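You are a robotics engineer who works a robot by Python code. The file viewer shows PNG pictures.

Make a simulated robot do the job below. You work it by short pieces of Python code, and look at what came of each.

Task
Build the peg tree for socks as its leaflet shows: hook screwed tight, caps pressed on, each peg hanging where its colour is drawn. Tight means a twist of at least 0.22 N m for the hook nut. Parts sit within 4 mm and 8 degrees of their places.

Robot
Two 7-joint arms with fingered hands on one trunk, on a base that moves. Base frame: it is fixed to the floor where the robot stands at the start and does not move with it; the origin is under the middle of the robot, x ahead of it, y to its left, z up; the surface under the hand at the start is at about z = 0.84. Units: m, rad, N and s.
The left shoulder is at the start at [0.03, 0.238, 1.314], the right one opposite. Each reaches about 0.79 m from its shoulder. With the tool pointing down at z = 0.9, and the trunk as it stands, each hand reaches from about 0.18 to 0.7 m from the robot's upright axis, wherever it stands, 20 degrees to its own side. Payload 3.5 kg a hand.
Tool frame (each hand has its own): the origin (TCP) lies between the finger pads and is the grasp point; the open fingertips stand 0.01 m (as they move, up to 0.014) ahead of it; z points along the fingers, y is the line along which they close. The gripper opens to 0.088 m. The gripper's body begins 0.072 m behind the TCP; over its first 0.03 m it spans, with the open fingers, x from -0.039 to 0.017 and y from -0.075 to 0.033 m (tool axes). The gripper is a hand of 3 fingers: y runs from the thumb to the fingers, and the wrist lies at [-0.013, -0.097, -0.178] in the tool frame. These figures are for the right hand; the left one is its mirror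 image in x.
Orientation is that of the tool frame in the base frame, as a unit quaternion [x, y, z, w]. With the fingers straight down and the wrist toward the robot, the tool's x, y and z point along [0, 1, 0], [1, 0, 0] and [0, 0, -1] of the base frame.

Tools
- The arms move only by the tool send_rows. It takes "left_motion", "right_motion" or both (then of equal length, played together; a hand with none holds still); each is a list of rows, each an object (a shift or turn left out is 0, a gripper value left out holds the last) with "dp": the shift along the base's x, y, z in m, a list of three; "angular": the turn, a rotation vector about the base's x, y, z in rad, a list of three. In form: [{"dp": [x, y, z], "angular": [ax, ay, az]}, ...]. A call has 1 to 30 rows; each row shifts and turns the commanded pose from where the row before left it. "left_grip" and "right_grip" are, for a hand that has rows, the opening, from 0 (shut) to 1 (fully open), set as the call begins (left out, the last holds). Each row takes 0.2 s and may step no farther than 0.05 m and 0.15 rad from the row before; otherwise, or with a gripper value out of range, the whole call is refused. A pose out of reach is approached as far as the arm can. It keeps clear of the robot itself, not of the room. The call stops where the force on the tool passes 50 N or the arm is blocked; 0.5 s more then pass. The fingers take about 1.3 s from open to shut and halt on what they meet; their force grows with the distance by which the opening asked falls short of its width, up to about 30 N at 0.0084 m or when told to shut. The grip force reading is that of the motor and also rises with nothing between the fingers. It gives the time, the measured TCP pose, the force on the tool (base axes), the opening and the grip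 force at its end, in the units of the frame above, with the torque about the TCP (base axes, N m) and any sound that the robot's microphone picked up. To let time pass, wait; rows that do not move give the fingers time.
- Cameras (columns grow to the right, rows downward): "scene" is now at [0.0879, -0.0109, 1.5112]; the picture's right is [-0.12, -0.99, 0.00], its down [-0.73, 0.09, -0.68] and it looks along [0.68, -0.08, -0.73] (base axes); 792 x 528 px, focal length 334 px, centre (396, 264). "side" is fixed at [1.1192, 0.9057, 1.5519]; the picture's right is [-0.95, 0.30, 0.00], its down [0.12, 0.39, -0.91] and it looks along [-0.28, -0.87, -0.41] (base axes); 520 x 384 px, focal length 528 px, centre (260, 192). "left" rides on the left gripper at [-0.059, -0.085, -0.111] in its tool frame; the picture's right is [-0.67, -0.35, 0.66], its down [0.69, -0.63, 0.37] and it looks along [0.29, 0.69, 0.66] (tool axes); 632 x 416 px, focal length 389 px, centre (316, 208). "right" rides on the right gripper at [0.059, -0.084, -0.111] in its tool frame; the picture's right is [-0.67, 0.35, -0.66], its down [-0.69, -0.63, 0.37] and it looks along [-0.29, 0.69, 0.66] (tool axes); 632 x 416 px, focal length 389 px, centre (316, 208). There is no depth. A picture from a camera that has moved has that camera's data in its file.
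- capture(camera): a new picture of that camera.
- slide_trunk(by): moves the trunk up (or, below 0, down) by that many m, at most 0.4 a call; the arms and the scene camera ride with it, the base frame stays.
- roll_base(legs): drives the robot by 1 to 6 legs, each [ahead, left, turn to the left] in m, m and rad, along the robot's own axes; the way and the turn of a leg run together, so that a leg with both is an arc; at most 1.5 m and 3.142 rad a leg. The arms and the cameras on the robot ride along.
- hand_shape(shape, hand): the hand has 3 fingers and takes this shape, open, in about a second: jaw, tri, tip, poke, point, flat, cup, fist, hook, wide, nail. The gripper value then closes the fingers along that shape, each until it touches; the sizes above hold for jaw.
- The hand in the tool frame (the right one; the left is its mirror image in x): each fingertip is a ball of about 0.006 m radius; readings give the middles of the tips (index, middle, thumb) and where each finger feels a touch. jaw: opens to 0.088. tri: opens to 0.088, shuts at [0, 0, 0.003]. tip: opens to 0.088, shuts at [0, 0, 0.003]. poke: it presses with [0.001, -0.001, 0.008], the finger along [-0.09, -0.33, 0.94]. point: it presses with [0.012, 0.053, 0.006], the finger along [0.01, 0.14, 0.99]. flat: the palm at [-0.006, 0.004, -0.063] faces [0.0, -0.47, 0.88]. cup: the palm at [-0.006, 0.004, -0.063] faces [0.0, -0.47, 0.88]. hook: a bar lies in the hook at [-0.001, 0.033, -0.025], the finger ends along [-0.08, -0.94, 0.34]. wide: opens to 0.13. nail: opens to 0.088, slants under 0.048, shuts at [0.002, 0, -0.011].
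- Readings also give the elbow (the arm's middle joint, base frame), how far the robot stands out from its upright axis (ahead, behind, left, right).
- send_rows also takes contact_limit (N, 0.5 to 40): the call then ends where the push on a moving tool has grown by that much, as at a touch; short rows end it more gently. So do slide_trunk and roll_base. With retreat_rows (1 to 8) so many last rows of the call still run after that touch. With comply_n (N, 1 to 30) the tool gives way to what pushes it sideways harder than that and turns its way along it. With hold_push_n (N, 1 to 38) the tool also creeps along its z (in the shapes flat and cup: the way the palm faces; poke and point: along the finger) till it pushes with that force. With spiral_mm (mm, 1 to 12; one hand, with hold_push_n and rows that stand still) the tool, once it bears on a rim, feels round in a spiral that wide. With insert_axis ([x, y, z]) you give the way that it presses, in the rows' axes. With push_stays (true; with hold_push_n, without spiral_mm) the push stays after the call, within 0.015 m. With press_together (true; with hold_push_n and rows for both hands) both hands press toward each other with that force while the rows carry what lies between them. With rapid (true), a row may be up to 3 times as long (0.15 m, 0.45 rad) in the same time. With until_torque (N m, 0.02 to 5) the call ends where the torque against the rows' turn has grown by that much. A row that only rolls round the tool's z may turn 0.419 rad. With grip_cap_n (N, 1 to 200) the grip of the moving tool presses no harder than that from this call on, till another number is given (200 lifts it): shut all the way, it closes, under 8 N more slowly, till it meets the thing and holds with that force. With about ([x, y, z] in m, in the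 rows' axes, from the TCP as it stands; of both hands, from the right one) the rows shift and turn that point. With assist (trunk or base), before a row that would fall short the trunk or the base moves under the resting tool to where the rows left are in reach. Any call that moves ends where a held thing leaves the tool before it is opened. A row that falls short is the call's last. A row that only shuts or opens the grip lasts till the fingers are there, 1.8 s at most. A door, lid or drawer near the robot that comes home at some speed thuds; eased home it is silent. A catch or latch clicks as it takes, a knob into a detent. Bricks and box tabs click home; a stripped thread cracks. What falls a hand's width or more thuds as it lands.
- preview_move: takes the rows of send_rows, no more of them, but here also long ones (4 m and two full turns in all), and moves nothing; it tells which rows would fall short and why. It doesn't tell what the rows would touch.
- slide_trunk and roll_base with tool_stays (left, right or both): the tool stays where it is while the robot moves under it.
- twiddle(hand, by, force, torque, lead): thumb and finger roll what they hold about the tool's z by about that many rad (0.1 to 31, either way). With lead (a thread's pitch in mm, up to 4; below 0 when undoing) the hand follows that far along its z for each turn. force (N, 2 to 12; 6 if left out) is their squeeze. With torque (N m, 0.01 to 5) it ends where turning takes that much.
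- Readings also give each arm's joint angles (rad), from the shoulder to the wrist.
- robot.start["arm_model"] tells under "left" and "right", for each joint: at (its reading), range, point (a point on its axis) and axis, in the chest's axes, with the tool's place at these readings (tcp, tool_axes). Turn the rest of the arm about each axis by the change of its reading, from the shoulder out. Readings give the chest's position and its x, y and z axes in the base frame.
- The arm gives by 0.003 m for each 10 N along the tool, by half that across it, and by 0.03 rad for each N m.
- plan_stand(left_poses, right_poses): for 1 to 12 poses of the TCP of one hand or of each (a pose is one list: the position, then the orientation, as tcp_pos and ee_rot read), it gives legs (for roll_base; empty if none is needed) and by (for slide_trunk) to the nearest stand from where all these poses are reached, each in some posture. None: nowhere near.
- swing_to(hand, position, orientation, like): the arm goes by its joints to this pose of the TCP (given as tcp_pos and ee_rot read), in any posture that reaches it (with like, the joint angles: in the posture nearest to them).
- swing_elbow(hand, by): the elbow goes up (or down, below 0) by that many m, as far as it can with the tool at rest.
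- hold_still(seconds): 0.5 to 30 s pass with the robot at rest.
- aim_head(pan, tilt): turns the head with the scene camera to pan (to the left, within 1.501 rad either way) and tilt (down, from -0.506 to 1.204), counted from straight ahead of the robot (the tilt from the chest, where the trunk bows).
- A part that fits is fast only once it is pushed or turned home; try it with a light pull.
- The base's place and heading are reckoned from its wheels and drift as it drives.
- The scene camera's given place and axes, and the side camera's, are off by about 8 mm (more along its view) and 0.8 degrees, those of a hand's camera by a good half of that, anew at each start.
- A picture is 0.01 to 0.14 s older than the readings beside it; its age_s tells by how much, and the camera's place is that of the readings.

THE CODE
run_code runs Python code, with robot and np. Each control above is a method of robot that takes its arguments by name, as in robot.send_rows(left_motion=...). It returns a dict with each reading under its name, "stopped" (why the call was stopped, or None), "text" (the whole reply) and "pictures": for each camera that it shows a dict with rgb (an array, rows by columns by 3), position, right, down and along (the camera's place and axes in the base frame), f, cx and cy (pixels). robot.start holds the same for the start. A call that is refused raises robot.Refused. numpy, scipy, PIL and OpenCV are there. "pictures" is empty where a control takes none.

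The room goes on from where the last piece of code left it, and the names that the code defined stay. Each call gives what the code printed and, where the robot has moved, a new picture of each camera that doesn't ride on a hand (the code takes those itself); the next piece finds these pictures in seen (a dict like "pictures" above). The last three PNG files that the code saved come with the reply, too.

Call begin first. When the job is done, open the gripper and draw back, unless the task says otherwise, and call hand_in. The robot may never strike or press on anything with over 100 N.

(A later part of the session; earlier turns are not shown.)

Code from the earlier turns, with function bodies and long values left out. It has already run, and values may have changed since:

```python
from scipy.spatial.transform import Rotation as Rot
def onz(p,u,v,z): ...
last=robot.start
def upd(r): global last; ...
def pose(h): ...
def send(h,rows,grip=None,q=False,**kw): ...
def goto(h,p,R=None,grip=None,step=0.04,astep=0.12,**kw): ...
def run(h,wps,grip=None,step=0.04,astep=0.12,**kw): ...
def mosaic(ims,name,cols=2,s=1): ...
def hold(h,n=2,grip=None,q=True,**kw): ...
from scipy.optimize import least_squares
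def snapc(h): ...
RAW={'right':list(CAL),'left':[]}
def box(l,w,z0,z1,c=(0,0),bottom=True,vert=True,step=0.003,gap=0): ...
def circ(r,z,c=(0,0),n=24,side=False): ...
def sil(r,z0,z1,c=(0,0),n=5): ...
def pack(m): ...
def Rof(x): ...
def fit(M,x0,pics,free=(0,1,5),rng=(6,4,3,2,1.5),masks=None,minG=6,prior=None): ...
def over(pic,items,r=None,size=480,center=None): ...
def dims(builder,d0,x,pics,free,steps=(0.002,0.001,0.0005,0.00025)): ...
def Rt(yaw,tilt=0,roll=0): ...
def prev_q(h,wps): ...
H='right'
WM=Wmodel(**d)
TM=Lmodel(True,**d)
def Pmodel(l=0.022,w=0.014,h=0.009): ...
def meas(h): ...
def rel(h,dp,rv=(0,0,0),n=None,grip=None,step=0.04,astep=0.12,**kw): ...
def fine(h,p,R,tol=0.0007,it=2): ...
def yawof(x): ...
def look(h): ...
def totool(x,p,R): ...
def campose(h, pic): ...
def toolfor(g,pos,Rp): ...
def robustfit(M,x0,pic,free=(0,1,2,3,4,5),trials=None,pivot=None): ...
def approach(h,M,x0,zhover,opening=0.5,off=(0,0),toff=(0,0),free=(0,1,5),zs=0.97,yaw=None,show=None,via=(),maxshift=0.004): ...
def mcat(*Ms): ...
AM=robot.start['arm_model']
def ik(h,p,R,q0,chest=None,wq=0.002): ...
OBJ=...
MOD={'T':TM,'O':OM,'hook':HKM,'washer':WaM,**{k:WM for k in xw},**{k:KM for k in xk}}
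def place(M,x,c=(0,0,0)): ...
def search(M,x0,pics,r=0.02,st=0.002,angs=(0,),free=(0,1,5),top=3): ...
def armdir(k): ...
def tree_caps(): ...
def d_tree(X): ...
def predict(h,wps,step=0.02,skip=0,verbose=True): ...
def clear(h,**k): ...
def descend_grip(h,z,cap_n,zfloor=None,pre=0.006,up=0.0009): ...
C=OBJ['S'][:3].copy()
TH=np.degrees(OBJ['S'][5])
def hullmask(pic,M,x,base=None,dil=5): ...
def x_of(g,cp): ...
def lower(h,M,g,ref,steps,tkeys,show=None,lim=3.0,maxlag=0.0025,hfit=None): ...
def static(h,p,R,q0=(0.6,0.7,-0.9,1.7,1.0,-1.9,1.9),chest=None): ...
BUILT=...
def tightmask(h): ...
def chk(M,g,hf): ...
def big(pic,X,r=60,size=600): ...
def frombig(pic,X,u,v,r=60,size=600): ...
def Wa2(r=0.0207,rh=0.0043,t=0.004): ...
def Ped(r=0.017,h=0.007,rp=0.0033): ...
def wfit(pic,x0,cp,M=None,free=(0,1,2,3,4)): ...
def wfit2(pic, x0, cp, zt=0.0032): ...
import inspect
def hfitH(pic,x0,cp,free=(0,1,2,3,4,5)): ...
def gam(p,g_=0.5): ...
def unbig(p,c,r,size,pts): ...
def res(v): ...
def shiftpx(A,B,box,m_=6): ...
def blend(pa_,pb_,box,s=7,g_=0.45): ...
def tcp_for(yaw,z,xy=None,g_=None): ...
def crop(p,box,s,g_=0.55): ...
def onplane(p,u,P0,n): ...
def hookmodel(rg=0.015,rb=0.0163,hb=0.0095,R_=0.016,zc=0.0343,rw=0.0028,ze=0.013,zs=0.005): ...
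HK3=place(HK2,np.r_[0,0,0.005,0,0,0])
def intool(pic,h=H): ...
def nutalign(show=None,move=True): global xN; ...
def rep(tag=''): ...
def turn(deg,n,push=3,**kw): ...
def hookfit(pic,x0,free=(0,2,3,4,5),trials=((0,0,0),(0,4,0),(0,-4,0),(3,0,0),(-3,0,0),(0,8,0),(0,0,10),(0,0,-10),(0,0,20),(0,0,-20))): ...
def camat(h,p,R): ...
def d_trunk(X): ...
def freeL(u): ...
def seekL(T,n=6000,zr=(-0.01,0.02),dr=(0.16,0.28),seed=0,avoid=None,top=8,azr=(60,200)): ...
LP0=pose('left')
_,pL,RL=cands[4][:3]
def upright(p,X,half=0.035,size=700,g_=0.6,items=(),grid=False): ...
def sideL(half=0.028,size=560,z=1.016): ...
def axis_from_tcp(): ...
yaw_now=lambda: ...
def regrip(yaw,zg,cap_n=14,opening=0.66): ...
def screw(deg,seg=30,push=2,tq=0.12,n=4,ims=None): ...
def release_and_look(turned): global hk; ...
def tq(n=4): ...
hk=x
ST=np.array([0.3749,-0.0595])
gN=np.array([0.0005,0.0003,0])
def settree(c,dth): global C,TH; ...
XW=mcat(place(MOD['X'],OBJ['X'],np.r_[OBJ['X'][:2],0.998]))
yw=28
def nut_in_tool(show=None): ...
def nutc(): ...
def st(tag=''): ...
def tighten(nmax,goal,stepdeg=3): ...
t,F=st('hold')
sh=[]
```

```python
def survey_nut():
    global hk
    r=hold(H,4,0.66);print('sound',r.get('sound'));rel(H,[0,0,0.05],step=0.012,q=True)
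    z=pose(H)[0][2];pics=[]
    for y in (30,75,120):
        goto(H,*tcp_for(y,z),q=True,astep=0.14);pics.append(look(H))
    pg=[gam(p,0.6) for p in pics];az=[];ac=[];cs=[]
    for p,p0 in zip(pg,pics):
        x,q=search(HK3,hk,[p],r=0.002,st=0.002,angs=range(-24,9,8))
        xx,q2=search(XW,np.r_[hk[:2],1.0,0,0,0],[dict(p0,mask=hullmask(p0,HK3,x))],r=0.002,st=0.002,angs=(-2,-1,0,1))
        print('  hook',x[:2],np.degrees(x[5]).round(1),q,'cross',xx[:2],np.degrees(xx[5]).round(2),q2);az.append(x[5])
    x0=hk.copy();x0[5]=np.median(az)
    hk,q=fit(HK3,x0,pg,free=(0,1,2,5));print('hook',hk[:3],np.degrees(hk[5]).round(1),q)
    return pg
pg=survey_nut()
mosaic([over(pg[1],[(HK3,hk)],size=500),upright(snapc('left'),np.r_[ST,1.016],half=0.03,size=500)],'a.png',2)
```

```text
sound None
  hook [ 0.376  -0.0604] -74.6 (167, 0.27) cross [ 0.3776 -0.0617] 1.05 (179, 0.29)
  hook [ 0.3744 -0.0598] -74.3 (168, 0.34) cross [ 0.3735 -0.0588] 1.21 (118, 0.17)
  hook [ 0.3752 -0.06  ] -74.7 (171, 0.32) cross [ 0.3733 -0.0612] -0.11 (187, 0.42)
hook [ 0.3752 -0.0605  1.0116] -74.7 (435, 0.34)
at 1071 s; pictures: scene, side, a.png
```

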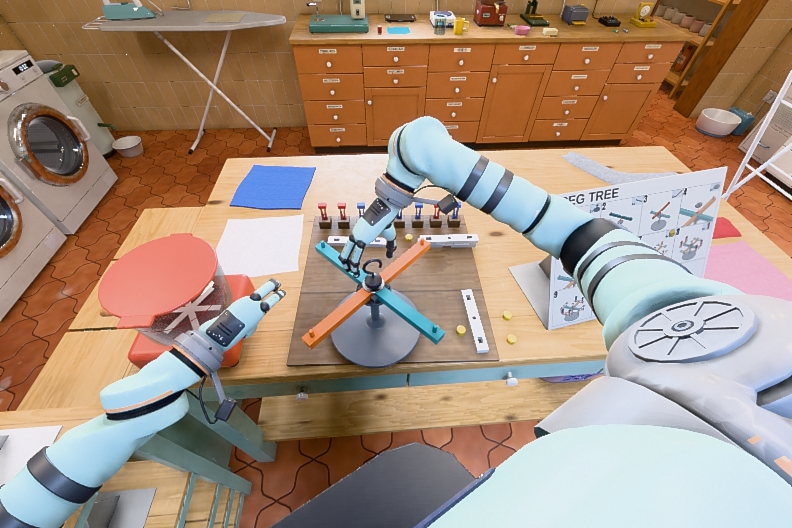

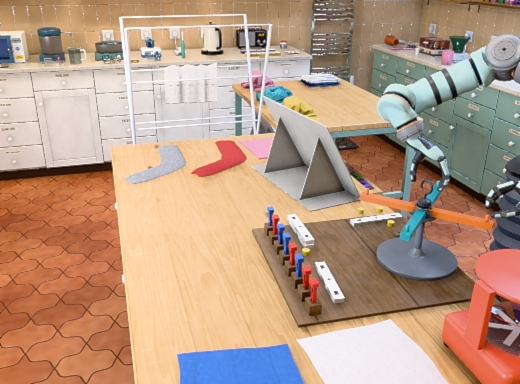

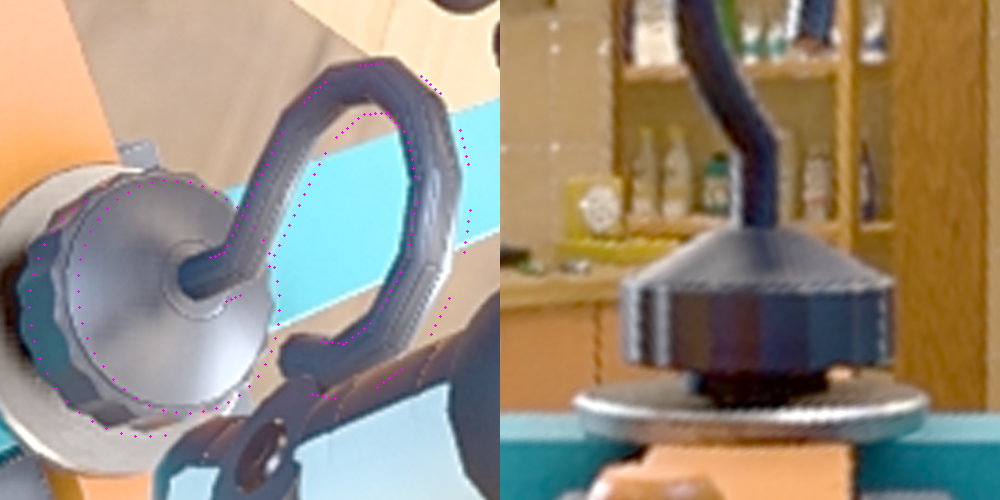

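```python
r=goto('left',pL+[-0.06,0.13,0.10],RL,q=True,step=0.03);print(r['stopped'],clear('left'))
rel(H,[0,0,0.04],q=True)
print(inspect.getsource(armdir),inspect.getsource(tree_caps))
print(TH,[np.degrees(np.arctan2(*armdir(k)[[1,0]])) for k in range(4)])
print(TM[0].min(0),TM[0].max(0))
```

```text
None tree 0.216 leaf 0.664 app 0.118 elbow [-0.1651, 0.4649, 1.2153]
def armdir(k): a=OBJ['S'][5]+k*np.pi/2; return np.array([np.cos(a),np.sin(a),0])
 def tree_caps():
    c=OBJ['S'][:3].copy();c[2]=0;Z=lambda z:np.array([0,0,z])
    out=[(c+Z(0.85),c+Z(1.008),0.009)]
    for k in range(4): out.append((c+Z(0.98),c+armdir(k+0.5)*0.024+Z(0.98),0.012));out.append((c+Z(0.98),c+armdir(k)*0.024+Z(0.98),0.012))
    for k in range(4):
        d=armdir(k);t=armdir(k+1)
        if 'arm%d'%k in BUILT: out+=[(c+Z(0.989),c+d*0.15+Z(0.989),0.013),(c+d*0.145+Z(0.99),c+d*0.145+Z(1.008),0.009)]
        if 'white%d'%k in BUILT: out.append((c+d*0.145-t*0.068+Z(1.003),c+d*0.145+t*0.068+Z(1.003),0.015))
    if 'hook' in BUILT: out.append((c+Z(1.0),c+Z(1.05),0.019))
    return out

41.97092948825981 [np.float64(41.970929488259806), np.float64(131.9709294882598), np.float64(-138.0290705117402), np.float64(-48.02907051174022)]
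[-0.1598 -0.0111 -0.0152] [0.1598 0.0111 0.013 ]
at 1075 s; pictures: scene, side
```

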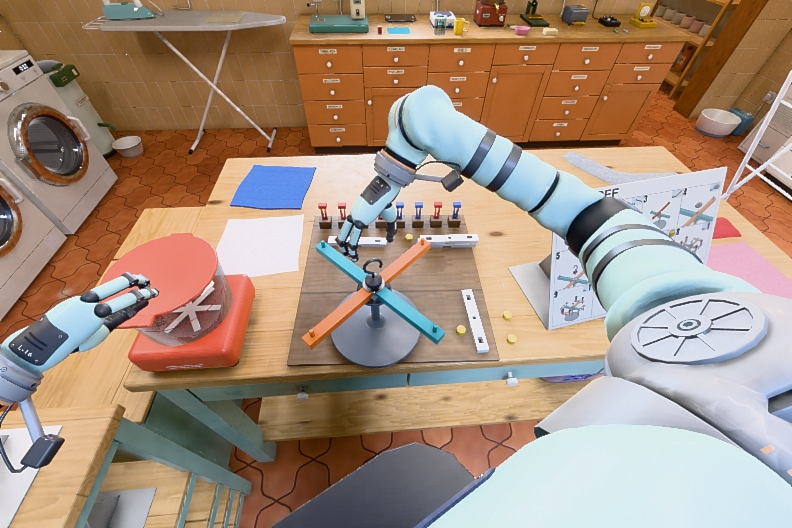

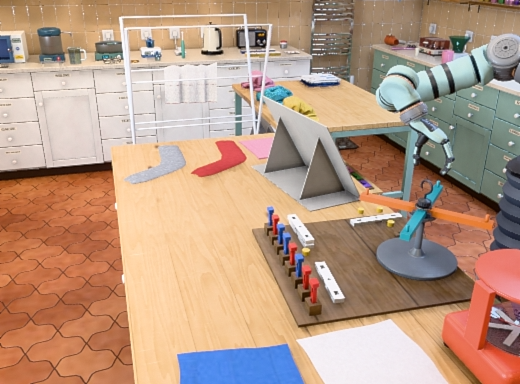

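```python
def armend(w=0.0222,h=0.0152,Le=0.015,rp=0.0038,hp=0.0155,rt=0.003):
    m=[e for e in box(0.2,w,-h,0,c=(Le-0.1,0),step=0.003) if e[0][0]>-0.075]
    m+=sil(rp,0.002,hp-0.003,n=6)+circ(rp,0,n=12,side=True)+circ(rt,hp,n=12)
    return pack(m)
AE=armend()
PINP={}
def pinguess(k): return np.r_[ST+0.145*armdir(k)[:2],0.9965,0,0,OBJ['S'][5]+k*np.pi/2]
for k,ys in ((3,(130,70,10)),(0,(10,70,130)),(1,(130,80,30)),(2,(30,80,130))):
    x0=pinguess(k);wps=[([*pose(H)[0][:2],1.11],None),([*x0[:2],1.11],Rt(ys[0])),([*x0[:2],1.055],Rt(ys[0]))]
    full=wps+[([*x0[:2],1.055],Rt(y)) for y in ys[1:]]
    t=prev_q(H,full);res_=predict(H,full,verbose=False);print(k,t.split('\n')[0],res_.min(0).round(3))
    if 'fall short' in t or res_[:,:3].min()<0.015: continue
    run(H,wps,q=True);ps=[look(H)]
    for y in ys[1:]: goto(H,[*x0[:2],1.055],Rt(y),q=True,astep=0.14);ps.append(look(H))
    PINP[k]=ps
rel(H,[0,0,0.055],q=True)
sh=[];PIN={}
for k,ps in PINP.items():
    x0=pinguess(k);best=None
    for dz in(-0.005,0,0.005):
        x,q=fit(AE,x0+[0,0,dz,0,0,0],ps,free=(0,1,2,5),rng=(10,6,4,2.5,1.5))
        if best is None or q[0]/(0.3+q[1])>best[0]: best=(q[0]/(0.3+q[1]),x,q)
    _,x,q=best;PIN[k]=x;print(k,x[:3],'off mm',((x-x0)[:3]*1000).round(1),np.degrees(x[5]).round(1),q)
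    sh+=[over(p,[(AE,x)],size=330,r=70,center=x[:3]) for p in ps]
mosaic(sh,'a.png',3)
```

```text
3 every row is in reach [0.047 0.134 0.241 0.214 0.   ]
0 every row is in reach [0.051 0.164 0.129 0.451 0.   ]
1 every row is in reach [0.051 0.17  0.141 0.239 0.   ]
2 right hand would fall short: row 2, 3, 4, 5 (row 2: joint 4 at its end (1 is at the shoulder); short by 0.133 m and 0.0 rad; another posture of the arm reaches the last pose; with assist the robot looks for a place from which the rows are in reach) [0.051 0.171 0.155 0.02  0.   ]
3 [ 0.474  -0.1673  0.9954] off mm [ 2.1 -0.  -1.1] 312.3 (400, 0.25)
0 [0.4835 0.0374 0.9943] off mm [ 0.8 -0.1 -2.2] 42.1 (300, 0.3)
1 [0.2783 0.0474 0.9969] off mm [ 0.4 -1.   0.4] 132.1 (269, 0.33)
at 1097 s; pictures: scene, side, a.png
```

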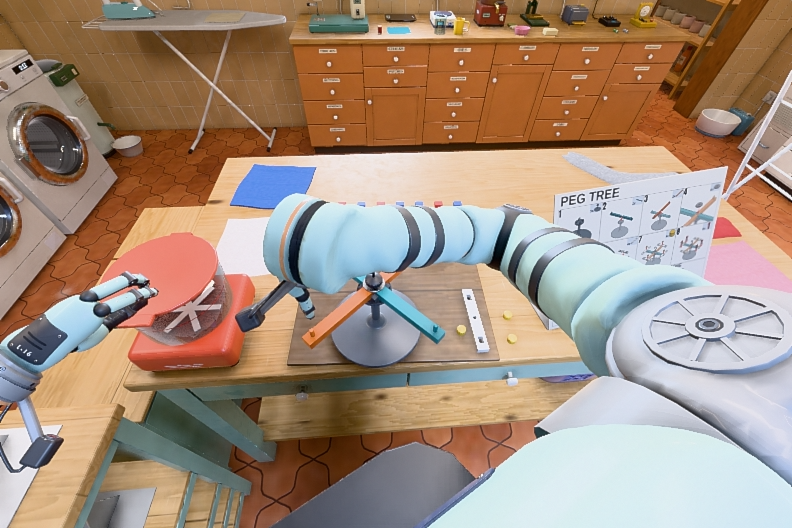

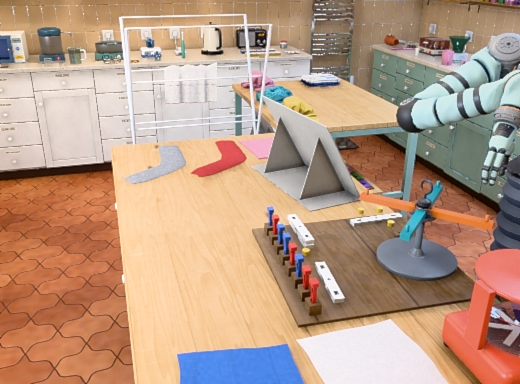

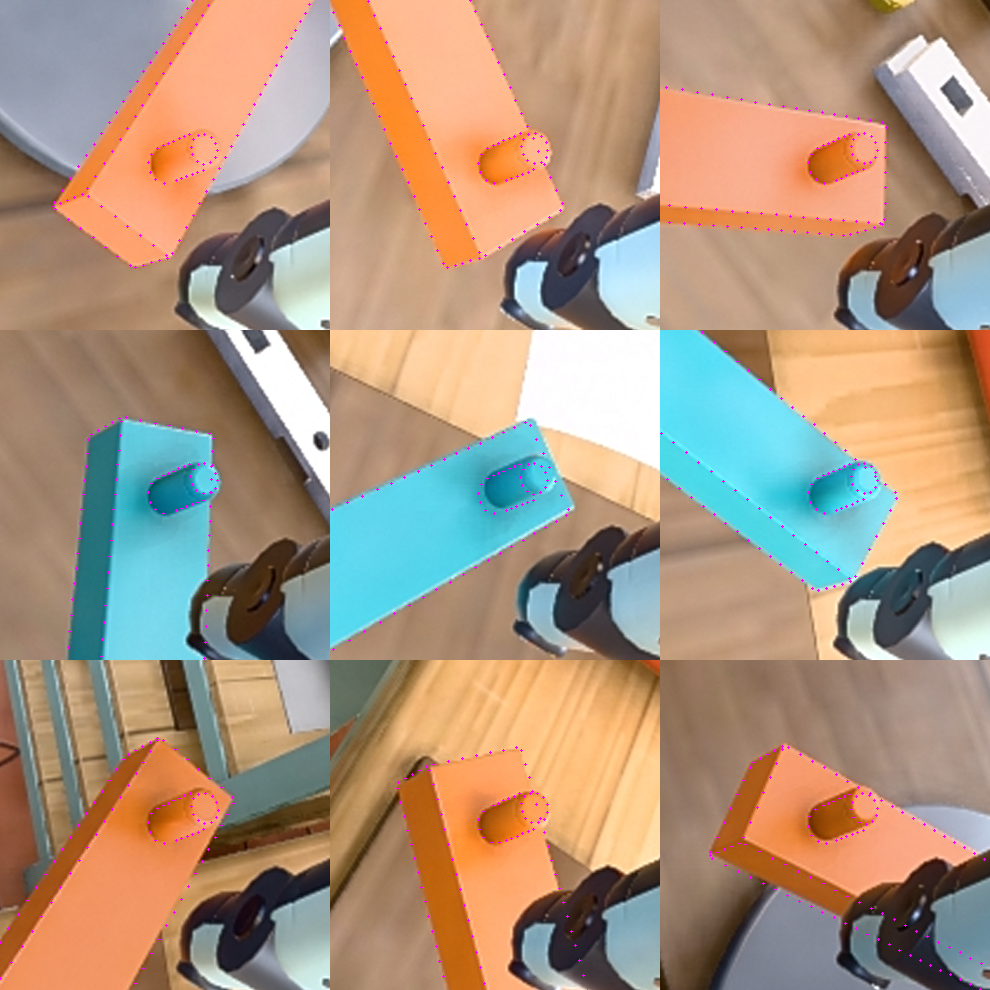

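```python
Cc=(PIN[1][:2]+PIN[3][:2])/2;print('centre from pins',Cc,ST)
settree(np.array([0.3757,-0.0598]),np.radians(0.2));ST=C[:2].copy()
for k in range(4):
    x=pinguess(k);x[2]=0.9957
    if k in PIN: print(k,((PIN[k]-x)[:3]*1000).round(1))
    PIN[k]=x
lo,hi=np.array(AM[H]['range']).T;print(np.array(AM[H]['range']).round(2).tolist())
cp0,cR0=np.array(last['chest position']),np.array(last['chest axes']).T
print(cp0,last['trunk travel left (down, up)'],last['robot x, y, heading'])
QS=[np.array(q) for q in([0.78,1.15,-0.9,1.92,1.76,-1.03,-0.04],[0.6,0.7,-0.9,1.7,1.0,-1.9,1.9],[1.0,1.0,-1.5,1.5,1.0,-1.0,1.0])]
def feas(p,R,dx=0,dy=0,dz=0):
    ch=(cp0+[dx,dy,dz],cR0);best=None
    for q0 in QS:
        q,e,m,el=ik(H,np.array(p,float),R,q0,ch,wq=0.001)
        if e<0.002 and (best is None or m>best[0]): best=(m,q,el)
    return best
def fs(b): return ' -- ' if b is None else '%.2f'%b[0]
T2=lambda k,s,z:np.r_[PIN[k][:2]+s*armdir(k+1)[:2],z]
tasks={'p2y42':(T2(2,0.028,1.0),Rt(42)),'p2hi':(T2(2,0.028,1.06),Rt(42)),'p2y222':(T2(2,-0.028,1.03),Rt(222)),'s2a':(T2(2,0.055,1.10),Rt(42)),'s2b':(T2(2,-0.055,1.10),Rt(42)),'s2a222':(T2(2,0.055,1.10),Rt(222)),'s1a':(T2(1,0.055,1.10),Rt(132)),'s1b':(T2(1,-0.055,1.10),Rt(132)),
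 'W3':([0.634,0.003,0.86],Rt(-7)),'W1':([0.61,-0.29,0.86],Rt(-4)),'pegL':([0.71,0.06,0.925],Rt(-4)),'pegM':([0.69,-0.1,0.925],Rt(-4)),'pegR':([0.68,-0.32,0.925],Rt(-4))}
print(' '*22,' '.join('%6s'%k for k in tasks))
for dx,dy,dz in[(0,0,0),(0,0,0.08),(0,0,-0.1),(-0.06,0,0),(-0.06,0,0.08),(-0.12,0,0),(0,-0.1,0),(0,-0.1,0.08),(0,0.1,0.08),(0.04,0.0,-0.1),(0.04,0.08,-0.1),(0.0,0.12,-0.1)]:
    print('%-22s'%str((dx,dy,dz)),' '.join('%6s'%fs(feas(p,R,dx,dy,dz)) for p,R in tasks.values()))
```

```text
centre from pins [ 0.3761 -0.06  ] [ 0.3749 -0.0595]
0 [ 0.3 -0.1 -1.4]
1 [-0.  -0.3  1.2]
3 [ 0.9 -0.1 -0.3]
[[-1.15, 2.97], [-0.4, 2.57], [-2.57, 2.57], [0.03, 2.51], [-2.86, 2.86], [-2.86, 2.86], [-3.0, 3.0]]
[-0.1131 -0.0603  1.3029] [-0.378, 0.077] [-0.0931, -0.0497, 0.437]
                        p2y42   p2hi p2y222    s2a    s2b s2a222    s1a    s1b     W3     W1   pegL   pegM   pegR
(0, 0, 0)                0.02    --    0.23    --     --    0.02   0.43   0.61    --    0.90    --     --    0.29
(0, 0, 0.08)             0.21   0.05   0.49   0.04    --    0.26   0.50   0.75    --     --     --     --     -- 
(0, 0, -0.1)              --     --    0.02   0.02    --     --    0.42   0.45   0.39   1.23    --    0.45   0.79
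(-0.06, 0, 0)            0.20   0.10   0.21   0.17    --    0.02   0.58   0.54    --     --     --     --     -- 
(-0.06, 0, 0.08)         0.37   0.24   0.44   0.24   0.02   0.24   0.70   0.76    --     --     --     --     -- 
(-0.12, 0, 0)            0.41   0.34   0.14   0.39   0.12   0.02   0.49   0.52    --     --     --     --     -- 
(0, -0.1, 0)             0.08    --    0.17    --     --    0.02   0.69   0.69    --    0.88    --     --    0.43
(0, -0.1, 0.08)          0.27   0.12   0.40   0.06   0.02   0.23   0.77   0.74    --     --     --     --     -- 
(0, 0.1, 0.08)           0.28   0.09   0.42   0.11    --    0.41   0.33   0.67    --     --     --     --     -- 
(0.04, 0.0, -0.1)         --     --    0.02    --     --     --    0.31   0.47   0.88   1.04    --    0.94   1.13
(0.04, 0.08, -0.1)        --     --    0.02    --     --     --    0.15   0.36   1.14   1.13   0.22   1.07   0.99
(0.0, 0.12, -0.1)        0.02   0.02   0.02   0.13    --     --    0.19   0.26   0.94   1.05    --    0.73   0.28
at 1097 s; pictures: none, as the robot has not moved
```

```python
t=prev_q('left',[(LP0[0]+[0,0,0.03],LP0[1])]);print(t.split('\n')[0])
r=goto('left',LP0[0]+[0,0,0.03],LP0[1],q=True);print(r['stopped'],last['left_joint angles'],last['left_elbow'])
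r=run(H,[([0.30,0.03,1.14],Rt(40)),([0.48,-0.10,1.17],Rt(10))],q=True);print(r['stopped'],clear(H))
r=upd(robot.slide_trunk(by=-0.09));print(r['stopped'],last['right_tcp_pos'],last['left_tcp_pos'],last['chest position'],clear(H),clear('left'))
def wpose(x,off=-0.028,yaw=None):
    y=yawof(x) if yaw is None else yaw;R=Rt(y);return (x[:3]+R.apply([off,0,0]))[:2],R
xy,R=wpose(OBJ['W3'])
wps=[([*xy,1.06],R),([*xy,0.97],R),([*xy,0.91],R),([*xy,0.86],R)]
print(prev_q(H,wps));predict(H,wps)
```

```text
every row is in reach
None [1.239, 1.541, -0.85, 2.332, 1.815, -1.651, 1.648] [-0.1717, 0.4711, 1.3748]
None tree 0.137 leaf 0.167 app 0.330 elbow [0.2949, -0.3584, 1.2]
None [0.4775, -0.1019, 1.0804] [0.1641, 0.3469, 1.141] [-0.0964, -0.0545, 1.2117] tree 0.065 leaf 0.151 app 0.283 elbow [0.3101, -0.4031, 1.211] tree 0.329 leaf 0.763 app 0.147 elbow [-0.1654, 0.4795, 1.2898]
every row is in reach
right fingertips at the last pose, as now bent (base frame): [[0.667, -0.051, 0.855], [0.665, -0.065, 0.855], [0.596, -0.047, 0.856]]
  to [ 0.63  -0.053  1.06 ] tree 0.073 (2) leaf 0.133 app 0.228 margin 0.54 err 0.0000 elbow [ 0.35 -0.28  1.19]
  to [ 0.63  -0.053  0.97 ] tree 0.067 (6) leaf 0.151 app 0.194 margin 1.14 err 0.0000 elbow [ 0.35 -0.27  1.15]
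  to [ 0.63  -0.053  0.91 ] tree 0.030 (6) leaf 0.151 app 0.189 margin 1.07 err 0.0000 elbow [ 0.34 -0.27  1.12]
  to [ 0.63  -0.053  0.86 ] tree 0.015 (8) leaf 0.157 app 0.189 margin 0.95 err 0.0000 elbow [ 0.33 -0.25  1.1 ]
at 1105 s; pictures: scene, side
```

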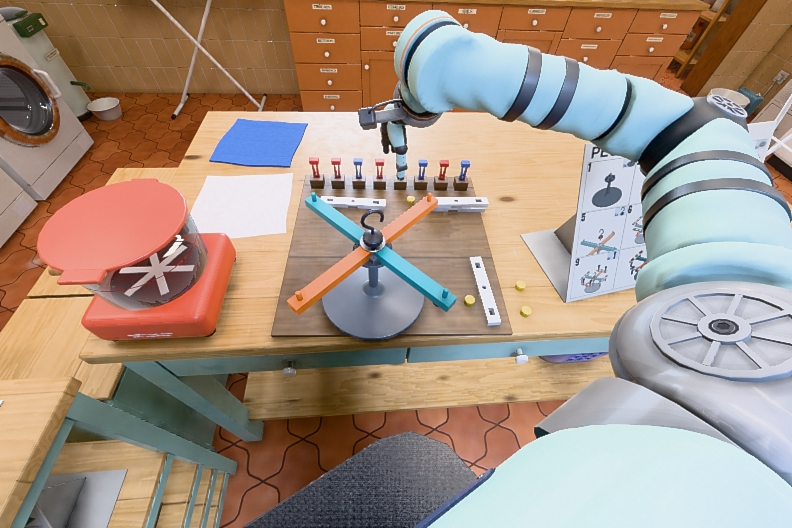

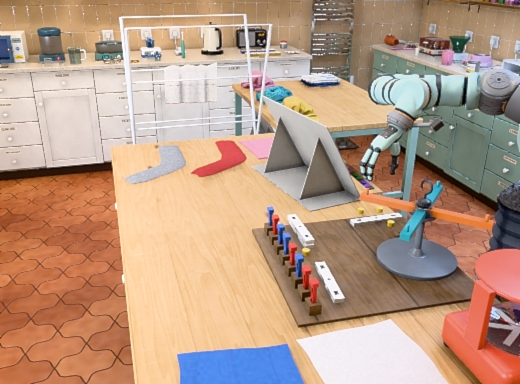

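```python
r=upd(robot.swing_elbow(hand=H,by=0.08));print(last['right_elbow'],r['stopped'],clear(H))
PP=[]
for p_,y in(([0.62,-0.05,1.05],0),([0.65,-0.03,1.0],-10),([0.66,-0.10,1.0],30),([0.66,-0.17,1.0],0),([0.66,-0.26,1.0],-10)):
    wps=[(p_,Rt(y))];t=prev_q(H,wps);res_=predict(H,wps,verbose=False)
    if 'fall short' in t or res_[:,:3].min()<0.03: print('skip',p_,t[:100],res_);continue
    run(H,wps,grip=0.5,q=True);PP.append(look(H));print(clear(H))
mosaic(PP,'a.png',2)
```

```text
[0.3016, -0.4043, 1.2859] None tree 0.065 leaf 0.207 app 0.281 elbow [0.3016, -0.4043, 1.2859]
tree 0.123 leaf 0.179 app 0.222 elbow [0.3524, -0.2976, 1.2441]
tree 0.106 leaf 0.197 app 0.190 elbow [0.3587, -0.2399, 1.2172]
tree 0.116 leaf 0.145 app 0.305 elbow [0.347, -0.3241, 1.2065]
tree 0.119 leaf 0.146 app 0.325 elbow [0.3359, -0.357, 1.2301]
tree 0.116 leaf 0.114 app 0.397 elbow [0.3145, -0.3976, 1.235]
at 1115 s; pictures: scene, side, a.png
```

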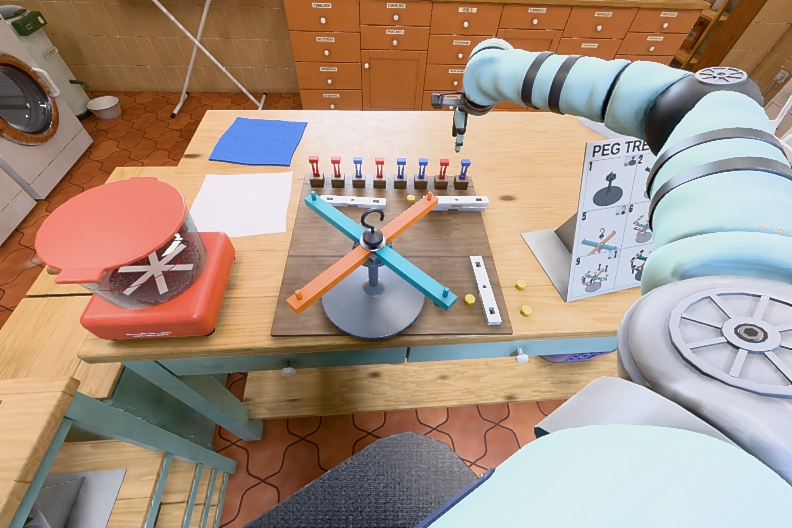

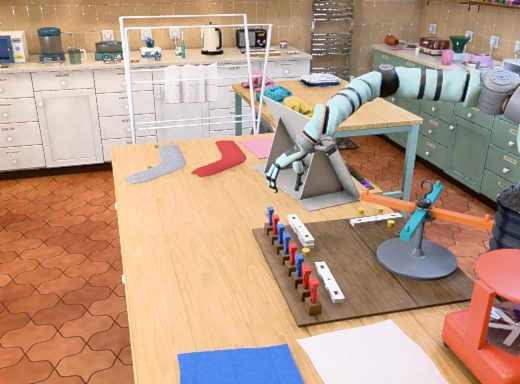

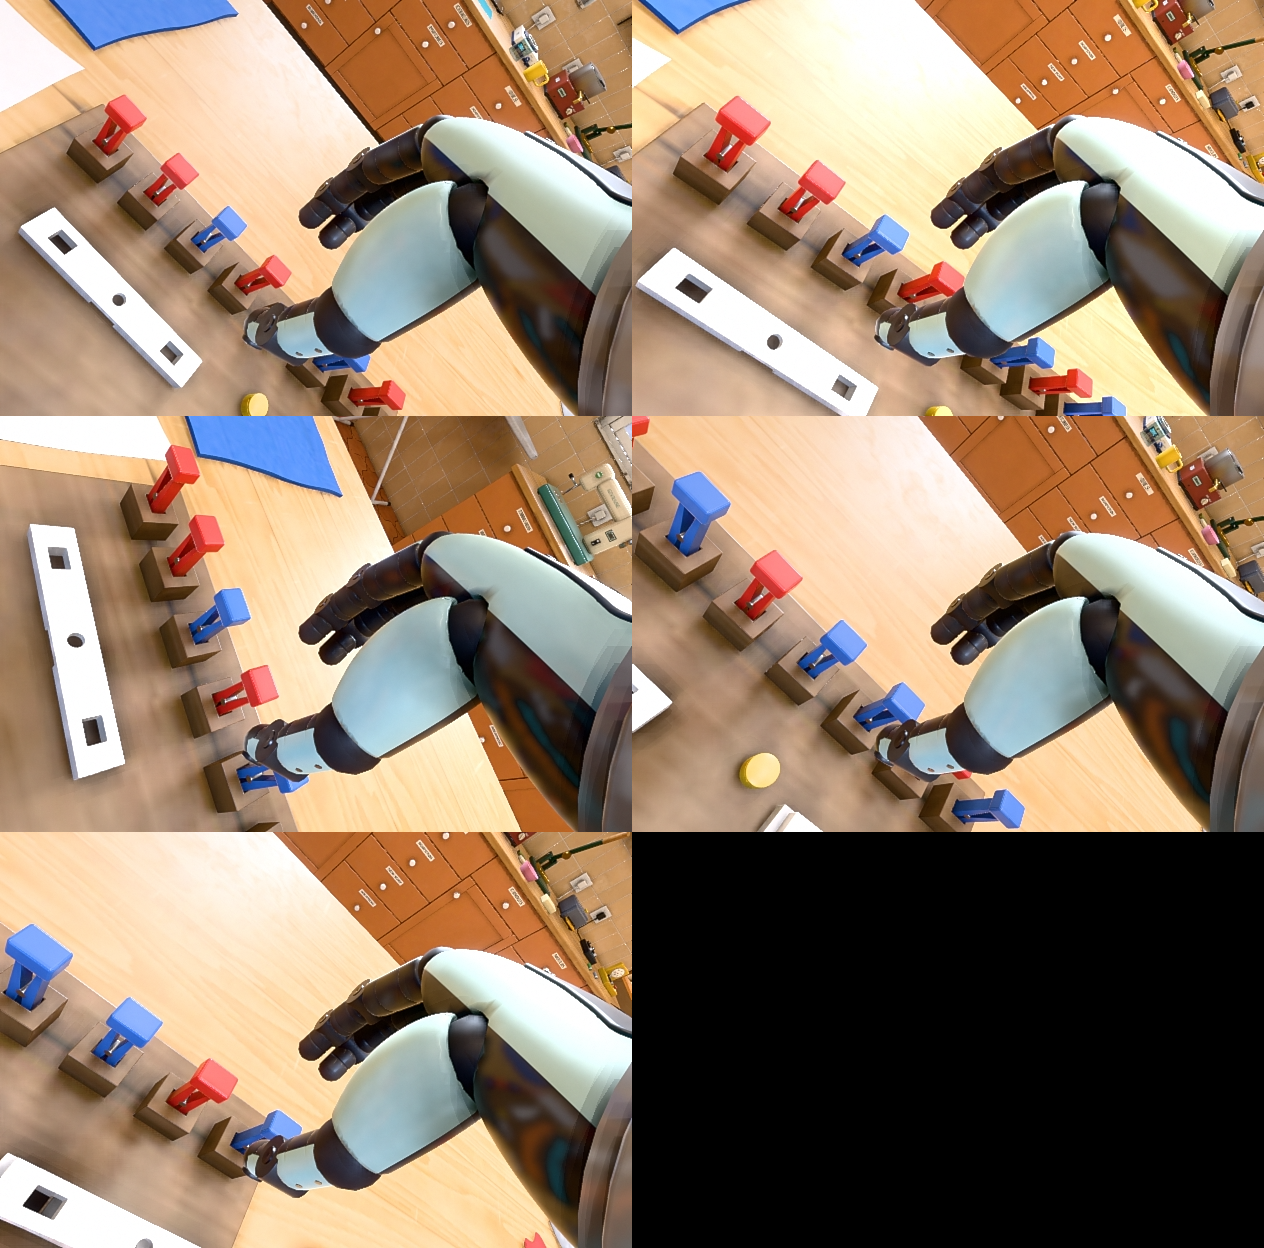

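```python
clicks={0:[(0,128,110),(1,748-632,112),(2,186,461-416)],1:[(0,182,167),(1,825-632,176),(2,210,531-416)],2:[(0,233,220),(1,895-632,230),(2,236,604-416),(3,703-632,490-416)],
3:[(0,279,268),(1,948-632,275),(2,264,684-416),(3,780-632,568-416)],4:[(3,847-632,637-416),(4,38,943-832)],5:[(3,908-632,698-416),(4,137,1015-832)],6:[(0,396,392),(1,1083-632,380),(4,219,1075-832)],7:[(3,1012-632,805-416),(4,286,1125-832)]}
PM=Pmodel(0.021,0.014,0.009)
PEG={};sh=[]
for k,cl in clicks.items():
    X=np.mean([onz(PP[i],u,v,0.927) for i,u,v in cl],0);ps=[PP[i] for i,u,v in cl]
    x,q=search(PM,np.r_[X,0,0,np.radians(86)],ps,r=0.004,st=0.002,angs=(-6,0,6));x,q=fit(PM,x,ps,free=(0,1,2,5),rng=(3,2,1.5))
    PEG[k]=x;print(k,x[:3],np.degrees(x[5]).round(1),q);sh.append(over(ps[-1],[(PM,x)],size=400,r=55,center=x[:3]-[0,0,0.02]))
d,x,s_=dims(Pmodel,dict(l=0.021,w=0.014,h=0.009),PEG[2],[PP[i] for i in range(4)],(0,1,2,5),steps=(0.001,0.0005,0.00025));print(d,x)
xw,q=fit(WM,OBJ['W3'],PP[:3],free=(0,1,2,5));print('W3',xw,q)
mosaic(sh,'a.png',4)
```

```text
0 [0.7129 0.0614 0.9234] 86.3 (178, 0.37)
1 [0.7087 0.0089 0.9242] 86.2 (178, 0.33)
2 [ 0.7042 -0.0426  0.9257] 86.6 (223, 0.37)
3 [ 0.7005 -0.0946  0.9255] 87.1 (210, 0.45)
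4 [ 0.6968 -0.1452  0.9261] 86.6 (105, 0.22)
5 [ 0.6946 -0.1976  0.9239] 88.4 (95, 0.35)
6 [ 0.6906 -0.2496  0.9252] 86.5 (180, 0.38)
7 [ 0.6882 -0.3021  0.9231] 87.5 (94, 0.33)
{'l': 0.021, 'w': 0.0145, 'h': 0.011} [ 0.7061 -0.0425  0.9232  0.      0.      1.503 ]
W3 [ 0.6348 -0.0263  0.8595  0.      0.      1.4444] (655, 0.25)
at 1115 s; pictures: a.png
```

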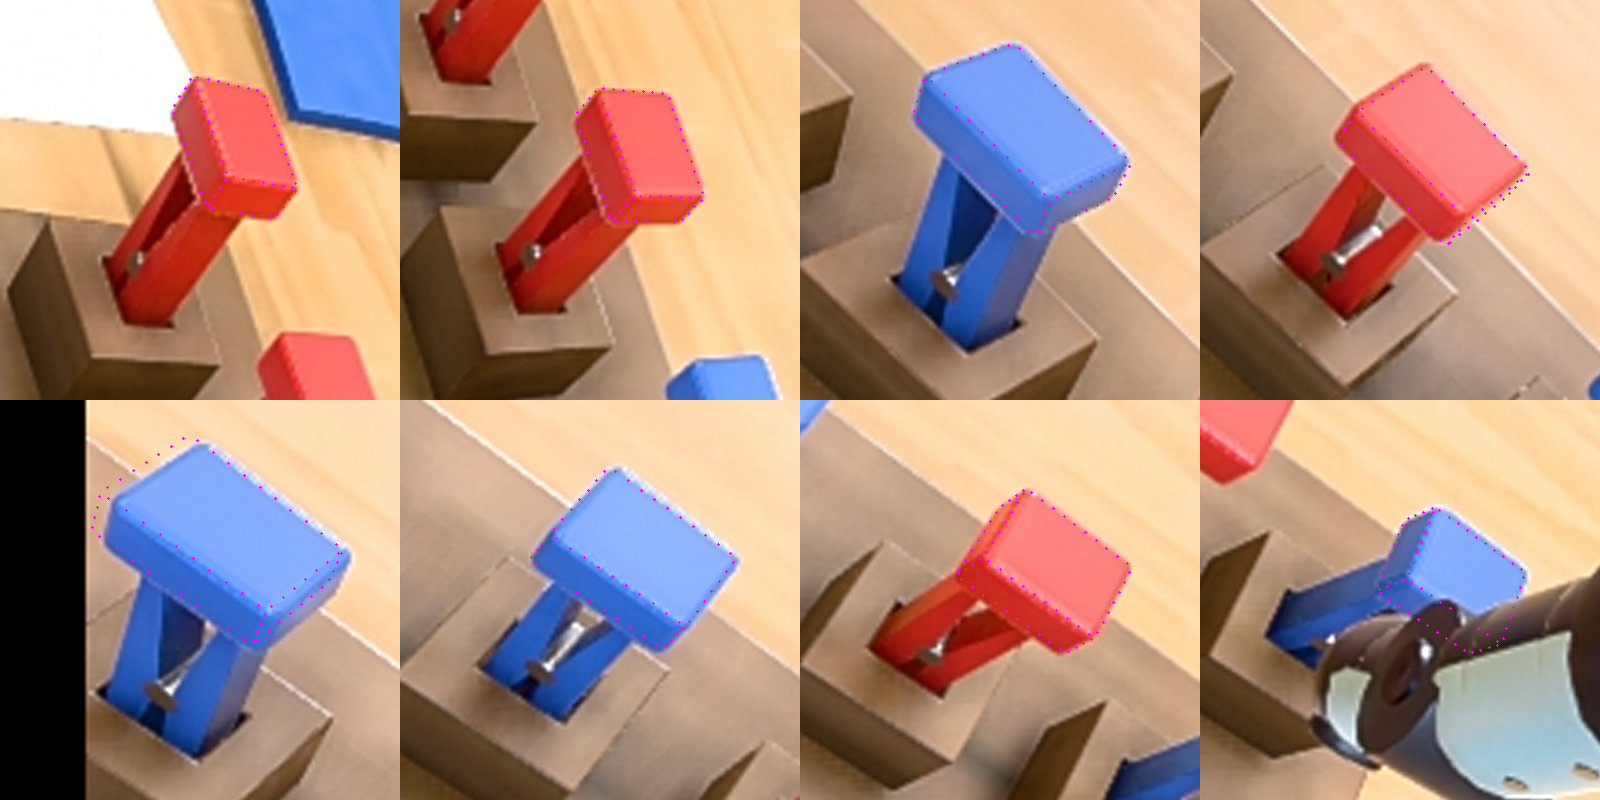

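```python
for k in PEG: PEG[k][2]=0.9248
ys=np.array([PEG[k][1] for k in range(8)]);xs=np.array([PEG[k][0] for k in range(8)])
OBJ['W3']=np.r_[0.6346,-0.026,0.8597,0,0,1.4444]
for k in PEG: OBJ['P%d'%k]=PEG[k].copy();MOD['P%d'%k]=Pmodel(0.021,0.0145,0.010)
xy,R=wpose(OBJ['W3'])
run(H,[([0.64,-0.15,1.0],Rt(-7)),([*xy,0.99],R)],grip=0.45,q=True)
r=upd(robot.swing_elbow(hand=H,by=0.05));print(last['right_elbow'],r['stopped'],clear(H))
predict(H,[([*xy,0.91],R),([*xy,0.86],R)])
sh=[]
xw=approach(H,WM,OBJ['W3'],0.905,opening=0.45,off=(0,0),toff=(0.028,0),show=sh,zs=0.97)
print(pose(H)[0],clear(H));pic=look(H)
mosaic([pic]+sh,'a.png',2)
```

```text
[0.3536, -0.266, 1.2613] None tree 0.087 leaf 0.207 app 0.202 elbow [0.3536, -0.266, 1.2613]
  to [ 0.631 -0.054  0.91 ] tree 0.031 (6) leaf 0.192 app 0.191 margin 0.81 err 0.0000 elbow [ 0.36 -0.25  1.22]
  to [ 0.631 -0.054  0.86 ] tree 0.022 (6) leaf 0.191 app 0.191 margin 0.80 err 0.0000 elbow [ 0.35 -0.23  1.18]
seen [ 0.6346 -0.0251  0.8597] 82.8 (188, 0.24) shift mm [0.  0.9] tree 0.030 leaf 0.190 app 0.192 elbow [0.3558, -0.2469, 1.2109]
[ 0.6305 -0.0522  0.9042] tree 0.029 leaf 0.192 app 0.189 elbow [0.3578, -0.2467, 1.2154]
at 1121 s; pictures: scene, side, a.png
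```

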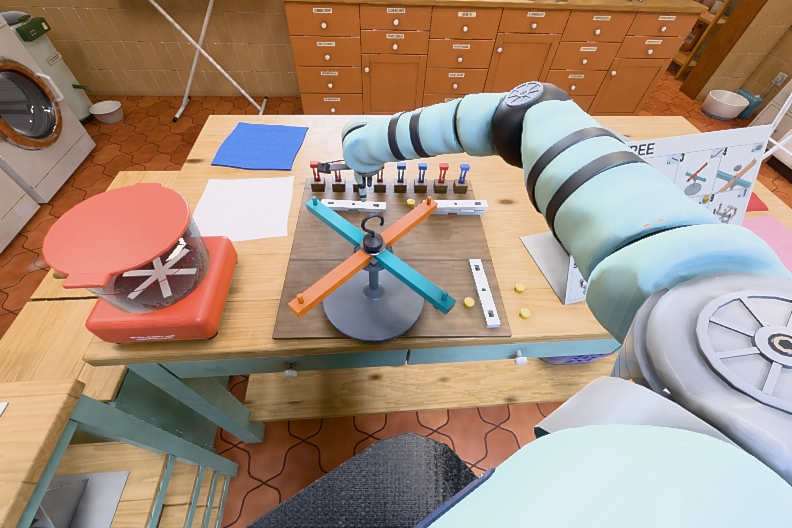

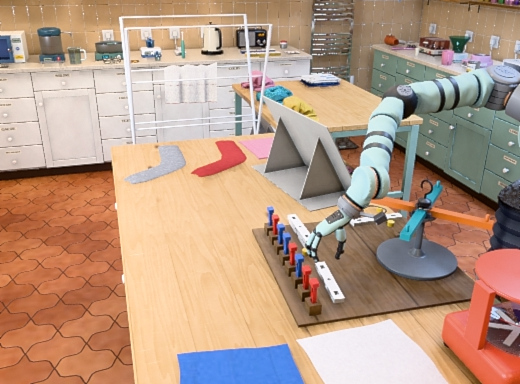

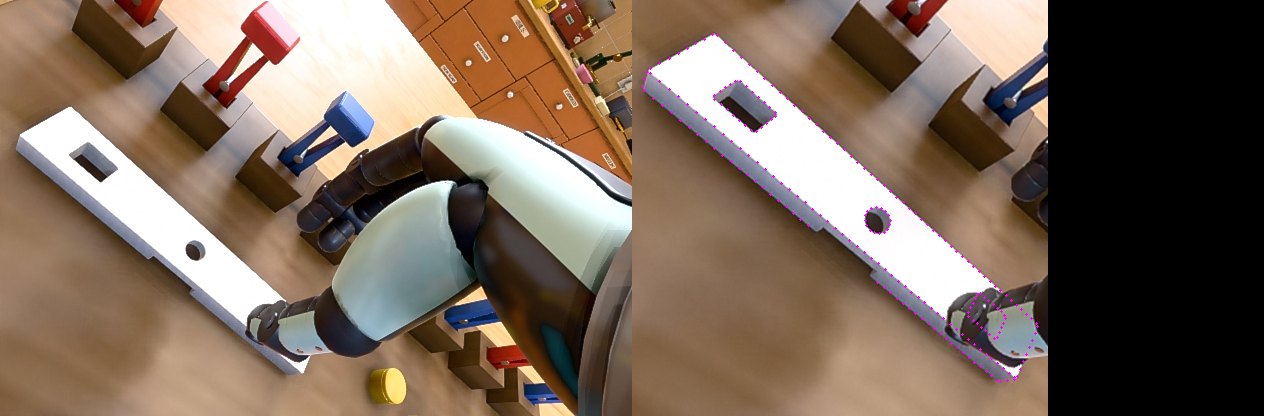

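```python
descend_grip(H,0.8598,12,zfloor=True);print(clear(H))
pg0=look(H);cp=campose(H,pg0);x,q=fit(WM,xw,[pg0],free=(0,1,5));g=totool(x,*cp);print('on board',g[0],np.degrees(x[3:]),q)
rel(H,[0,0,0.03],step=0.008,q=True)
sh=[]
def wchk(g,show=None):
    p=look(H);cp=campose(H,p);x,q=robustfit(WM,x_of(g,cp),p,pivot=cp[0]);g=totool(x,*cp)
    print('bar',x[:3],np.degrees(x[3:]).round(1),q,'in hand',(g[0]*1000).round(1),'w',last['right_grip_width'],last['right_gripper_force'])
    if show is not None: show.append(over(p,[(WM,x)],size=416))
    return g
g=wchk(g,sh)
rel(H,[0,0,0.08],step=0.015,q=True);print(clear(H))
g=wchk(g,sh)
mosaic(sh,'a.png',2)
```

```text
down at 0.859 touch
right pos [ 0.6301 -0.053   0.859 ] rpy [ 0.1  0.1 -7.1] F [0.6, -0.7, 0.1] T [0.01, -0.02, -0.04] w 0.019 gf 12.2 stop None
[[0.0057, 0.0114, 0.0033], [-0.0091, 0.0094, 0.0039], [-0.0001, -0.0152, 0.0021]]
tree 0.021 leaf 0.189 app 0.190 elbow [0.3551, -0.2314, 1.1787]
on board [ 0.0271  0.0011 -0.0021] [ 0.      0.     85.0873] (42, 0.25)
bar [ 0.6319 -0.0264  0.8889] [ 0.3  1.6 82.4] (159, 0.22) in hand [27.6 -1.7  0.4] w 0.0189 11.9
tree 0.066 leaf 0.198 app 0.195 elbow [0.3548, -0.2654, 1.2461]
bar [ 0.6319 -0.0268  0.9704] [ 0.3  1.9 82.3] (159, 0.23) in hand [27.6 -1.7  0.7] w 0.0189 12.3
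at 1131 s; pictures: scene, side, a.png
```

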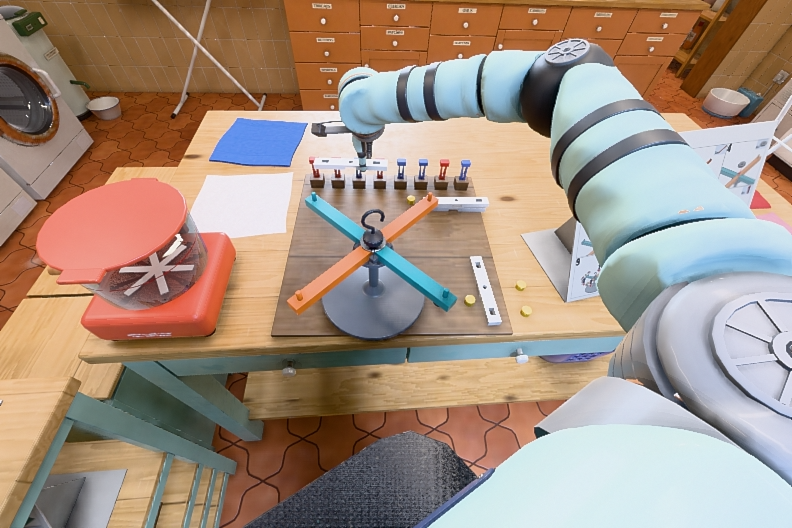

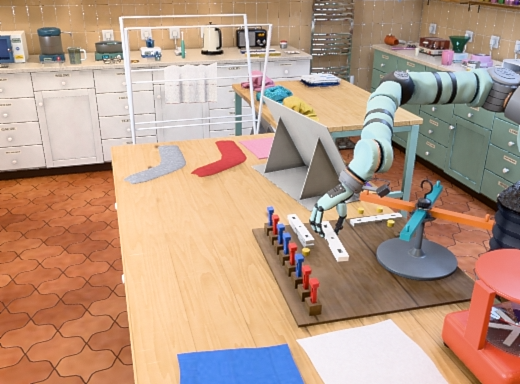

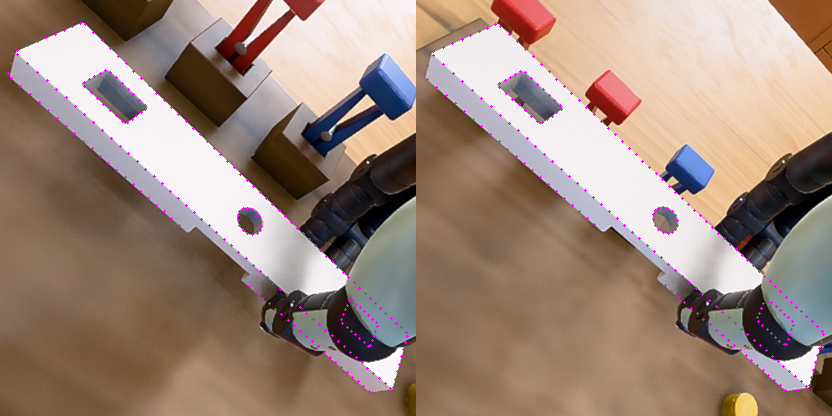

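```python
AE=armend(hp=0.0158)
def see2(M,g,TM_,xt0,tfree=(0,1,5),hfit=None,tmask=None):
    pic=look(H);cp=campose(H,pic)
    x,q=(hfit(pic,x_of(g,cp),cp) if hfit else robustfit(M,x_of(g,cp),pic,pivot=cp[0]));g=totool(x,*cp)
    m=hullmask(pic,M,x,dil=3) if tmask is None else tmask(pic,x)
    xt,qt=fit(TM_,xt0,[pic],free=tfree,rng=(7,4,2.5,1.5),masks=[m])
    return pic,cp,x,q,g,xt,qt
def align2(M,g,ref,TM_,xt0,tref,dyaw,zref,n=3,tol=0.0005,atol=0.8,show=None,hfit=None,rot=(1,1,1),tfree=(0,1,5),bias=(0,0),tmask=None,minq=25):
    xt0=np.array(xt0,float)
    for k in range(n+1):
        pic,cp,x,q,g,xt,qt=see2(M,g,TM_,xt0,tfree,hfit,tmask)
        d=xt[:3]-xt0[:3]
        if qt[0]<minq or qt[1]>0.5 or np.linalg.norm(d)>0.004 or q[1]>0.5:
            print('bad fit',q,qt,d);mosaic([pic,over(pic,[(M,x),(TM_,xt)],size=416)],'err.png',2);raise RuntimeError('fit')
        tp=xt[:3]+Rof(xt).apply(tref);tp[2]=zref;tp[:2]+=bias
        Rp=Rot.from_euler('z',0.5*(xt[5]+xt0[5])+np.radians(dyaw))
        pr=x[:3]+Rof(x).apply(ref);e=tp-pr;rv=(Rp*Rof(x).inv()).as_rotvec()*np.array(rot)
        print('  err mm',(e*1000).round(1),'deg',np.degrees(rv).round(1),'held',q,'target',(d*1000).round(1),np.degrees(xt[5]-xt0[5]).round(1),qt,'in hand',(g[0]*1000).round(1))
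        if (np.linalg.norm(e[:2])<tol and abs(e[2])<0.0015 and np.degrees(np.abs(rv)).max()<atol) or k==n: break
        dp=pr+e+Rot.from_rotvec(rv).apply(cp[0]-pr)-cp[0]
        r=rel(H,dp,rv,q=True,step=0.008,astep=0.04)
    if show is not None: show+=[over(pic,[(M,x),(TM_,xt)],size=450,r=110,center=pr)]
    return g,x,xt,e
def white_to(k,g,via=(),flip=False):
    Rp=Rot.from_euler('z',PIN[k][5]+np.radians(dyw(k)))
    p,R=toolfor(g,np.r_[PIN[k][:2],1.036],Rp)
    wps=list(via)+[(p+[0,0,0.025],R),(p,R)]
    t=prev_q(H,wps);res_=predict(H,wps)
    if 'fall short' in t: print(t);raise RuntimeError('reach')
    r=run(H,wps,q=True,step=0.03,astep=0.1);print(r['stopped'],clear(H))
dyw=lambda k: 90 if k in(0,1) else -90
p0,R0=pose(H)
white_to(0,g,via=[([p0[0]-0.01,p0[1],1.06],R0)])
sh=[]
g,x,xt,e=align2(WM,g,[0,0,-0.009],AE,PIN[0],[0,0,0],dyw(0),1.020,show=sh)
mosaic([RAW[H][-1]]+sh,'a.png',2)
```

```text
to [ 0.62  -0.054  1.06 ] tree 0.084 (6) leaf 0.200 app 0.199 margin 0.89 err 0.0000 elbow [ 0.35 -0.28  1.29]
  to [0.503 0.018 1.061] tree 0.061 (0) leaf 0.201 app 0.175 margin 0.78 err 0.0000 elbow [ 0.34 -0.33  1.29]
  to [0.503 0.018 1.036] tree 0.040 (0) leaf 0.192 app 0.171 margin 0.78 err 0.0000 elbow [ 0.34 -0.33  1.27]
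None tree 0.041 leaf 0.192 app 0.171 elbow [0.3438, -0.3283, 1.2765]
  err mm [ 1.7  1.  -8. ] deg [0.9 0.5 0.1] held (152, 0.22) target [0.8 0.1 0. ] 0.0 (85, 0.16) in hand [27.7 -1.7  1.3]
  err mm [-1.9 -1.1  1.3] deg [1.8 0.2 1.6] held (152, 0.21) target [ 0.3 -0.2  0. ] -0.0 (70, 0.18) in hand [28.4 -0.8  2. ]
  err mm [ 0.1 -0.2  0.2] deg [-0.2  0.  -0.2] held (151, 0.22) target [0.1 1.  0. ] -0.2 (79, 0.35) in hand [28.4 -0.8  2. ]
at 1137 s; pictures: scene, side, a.png
```

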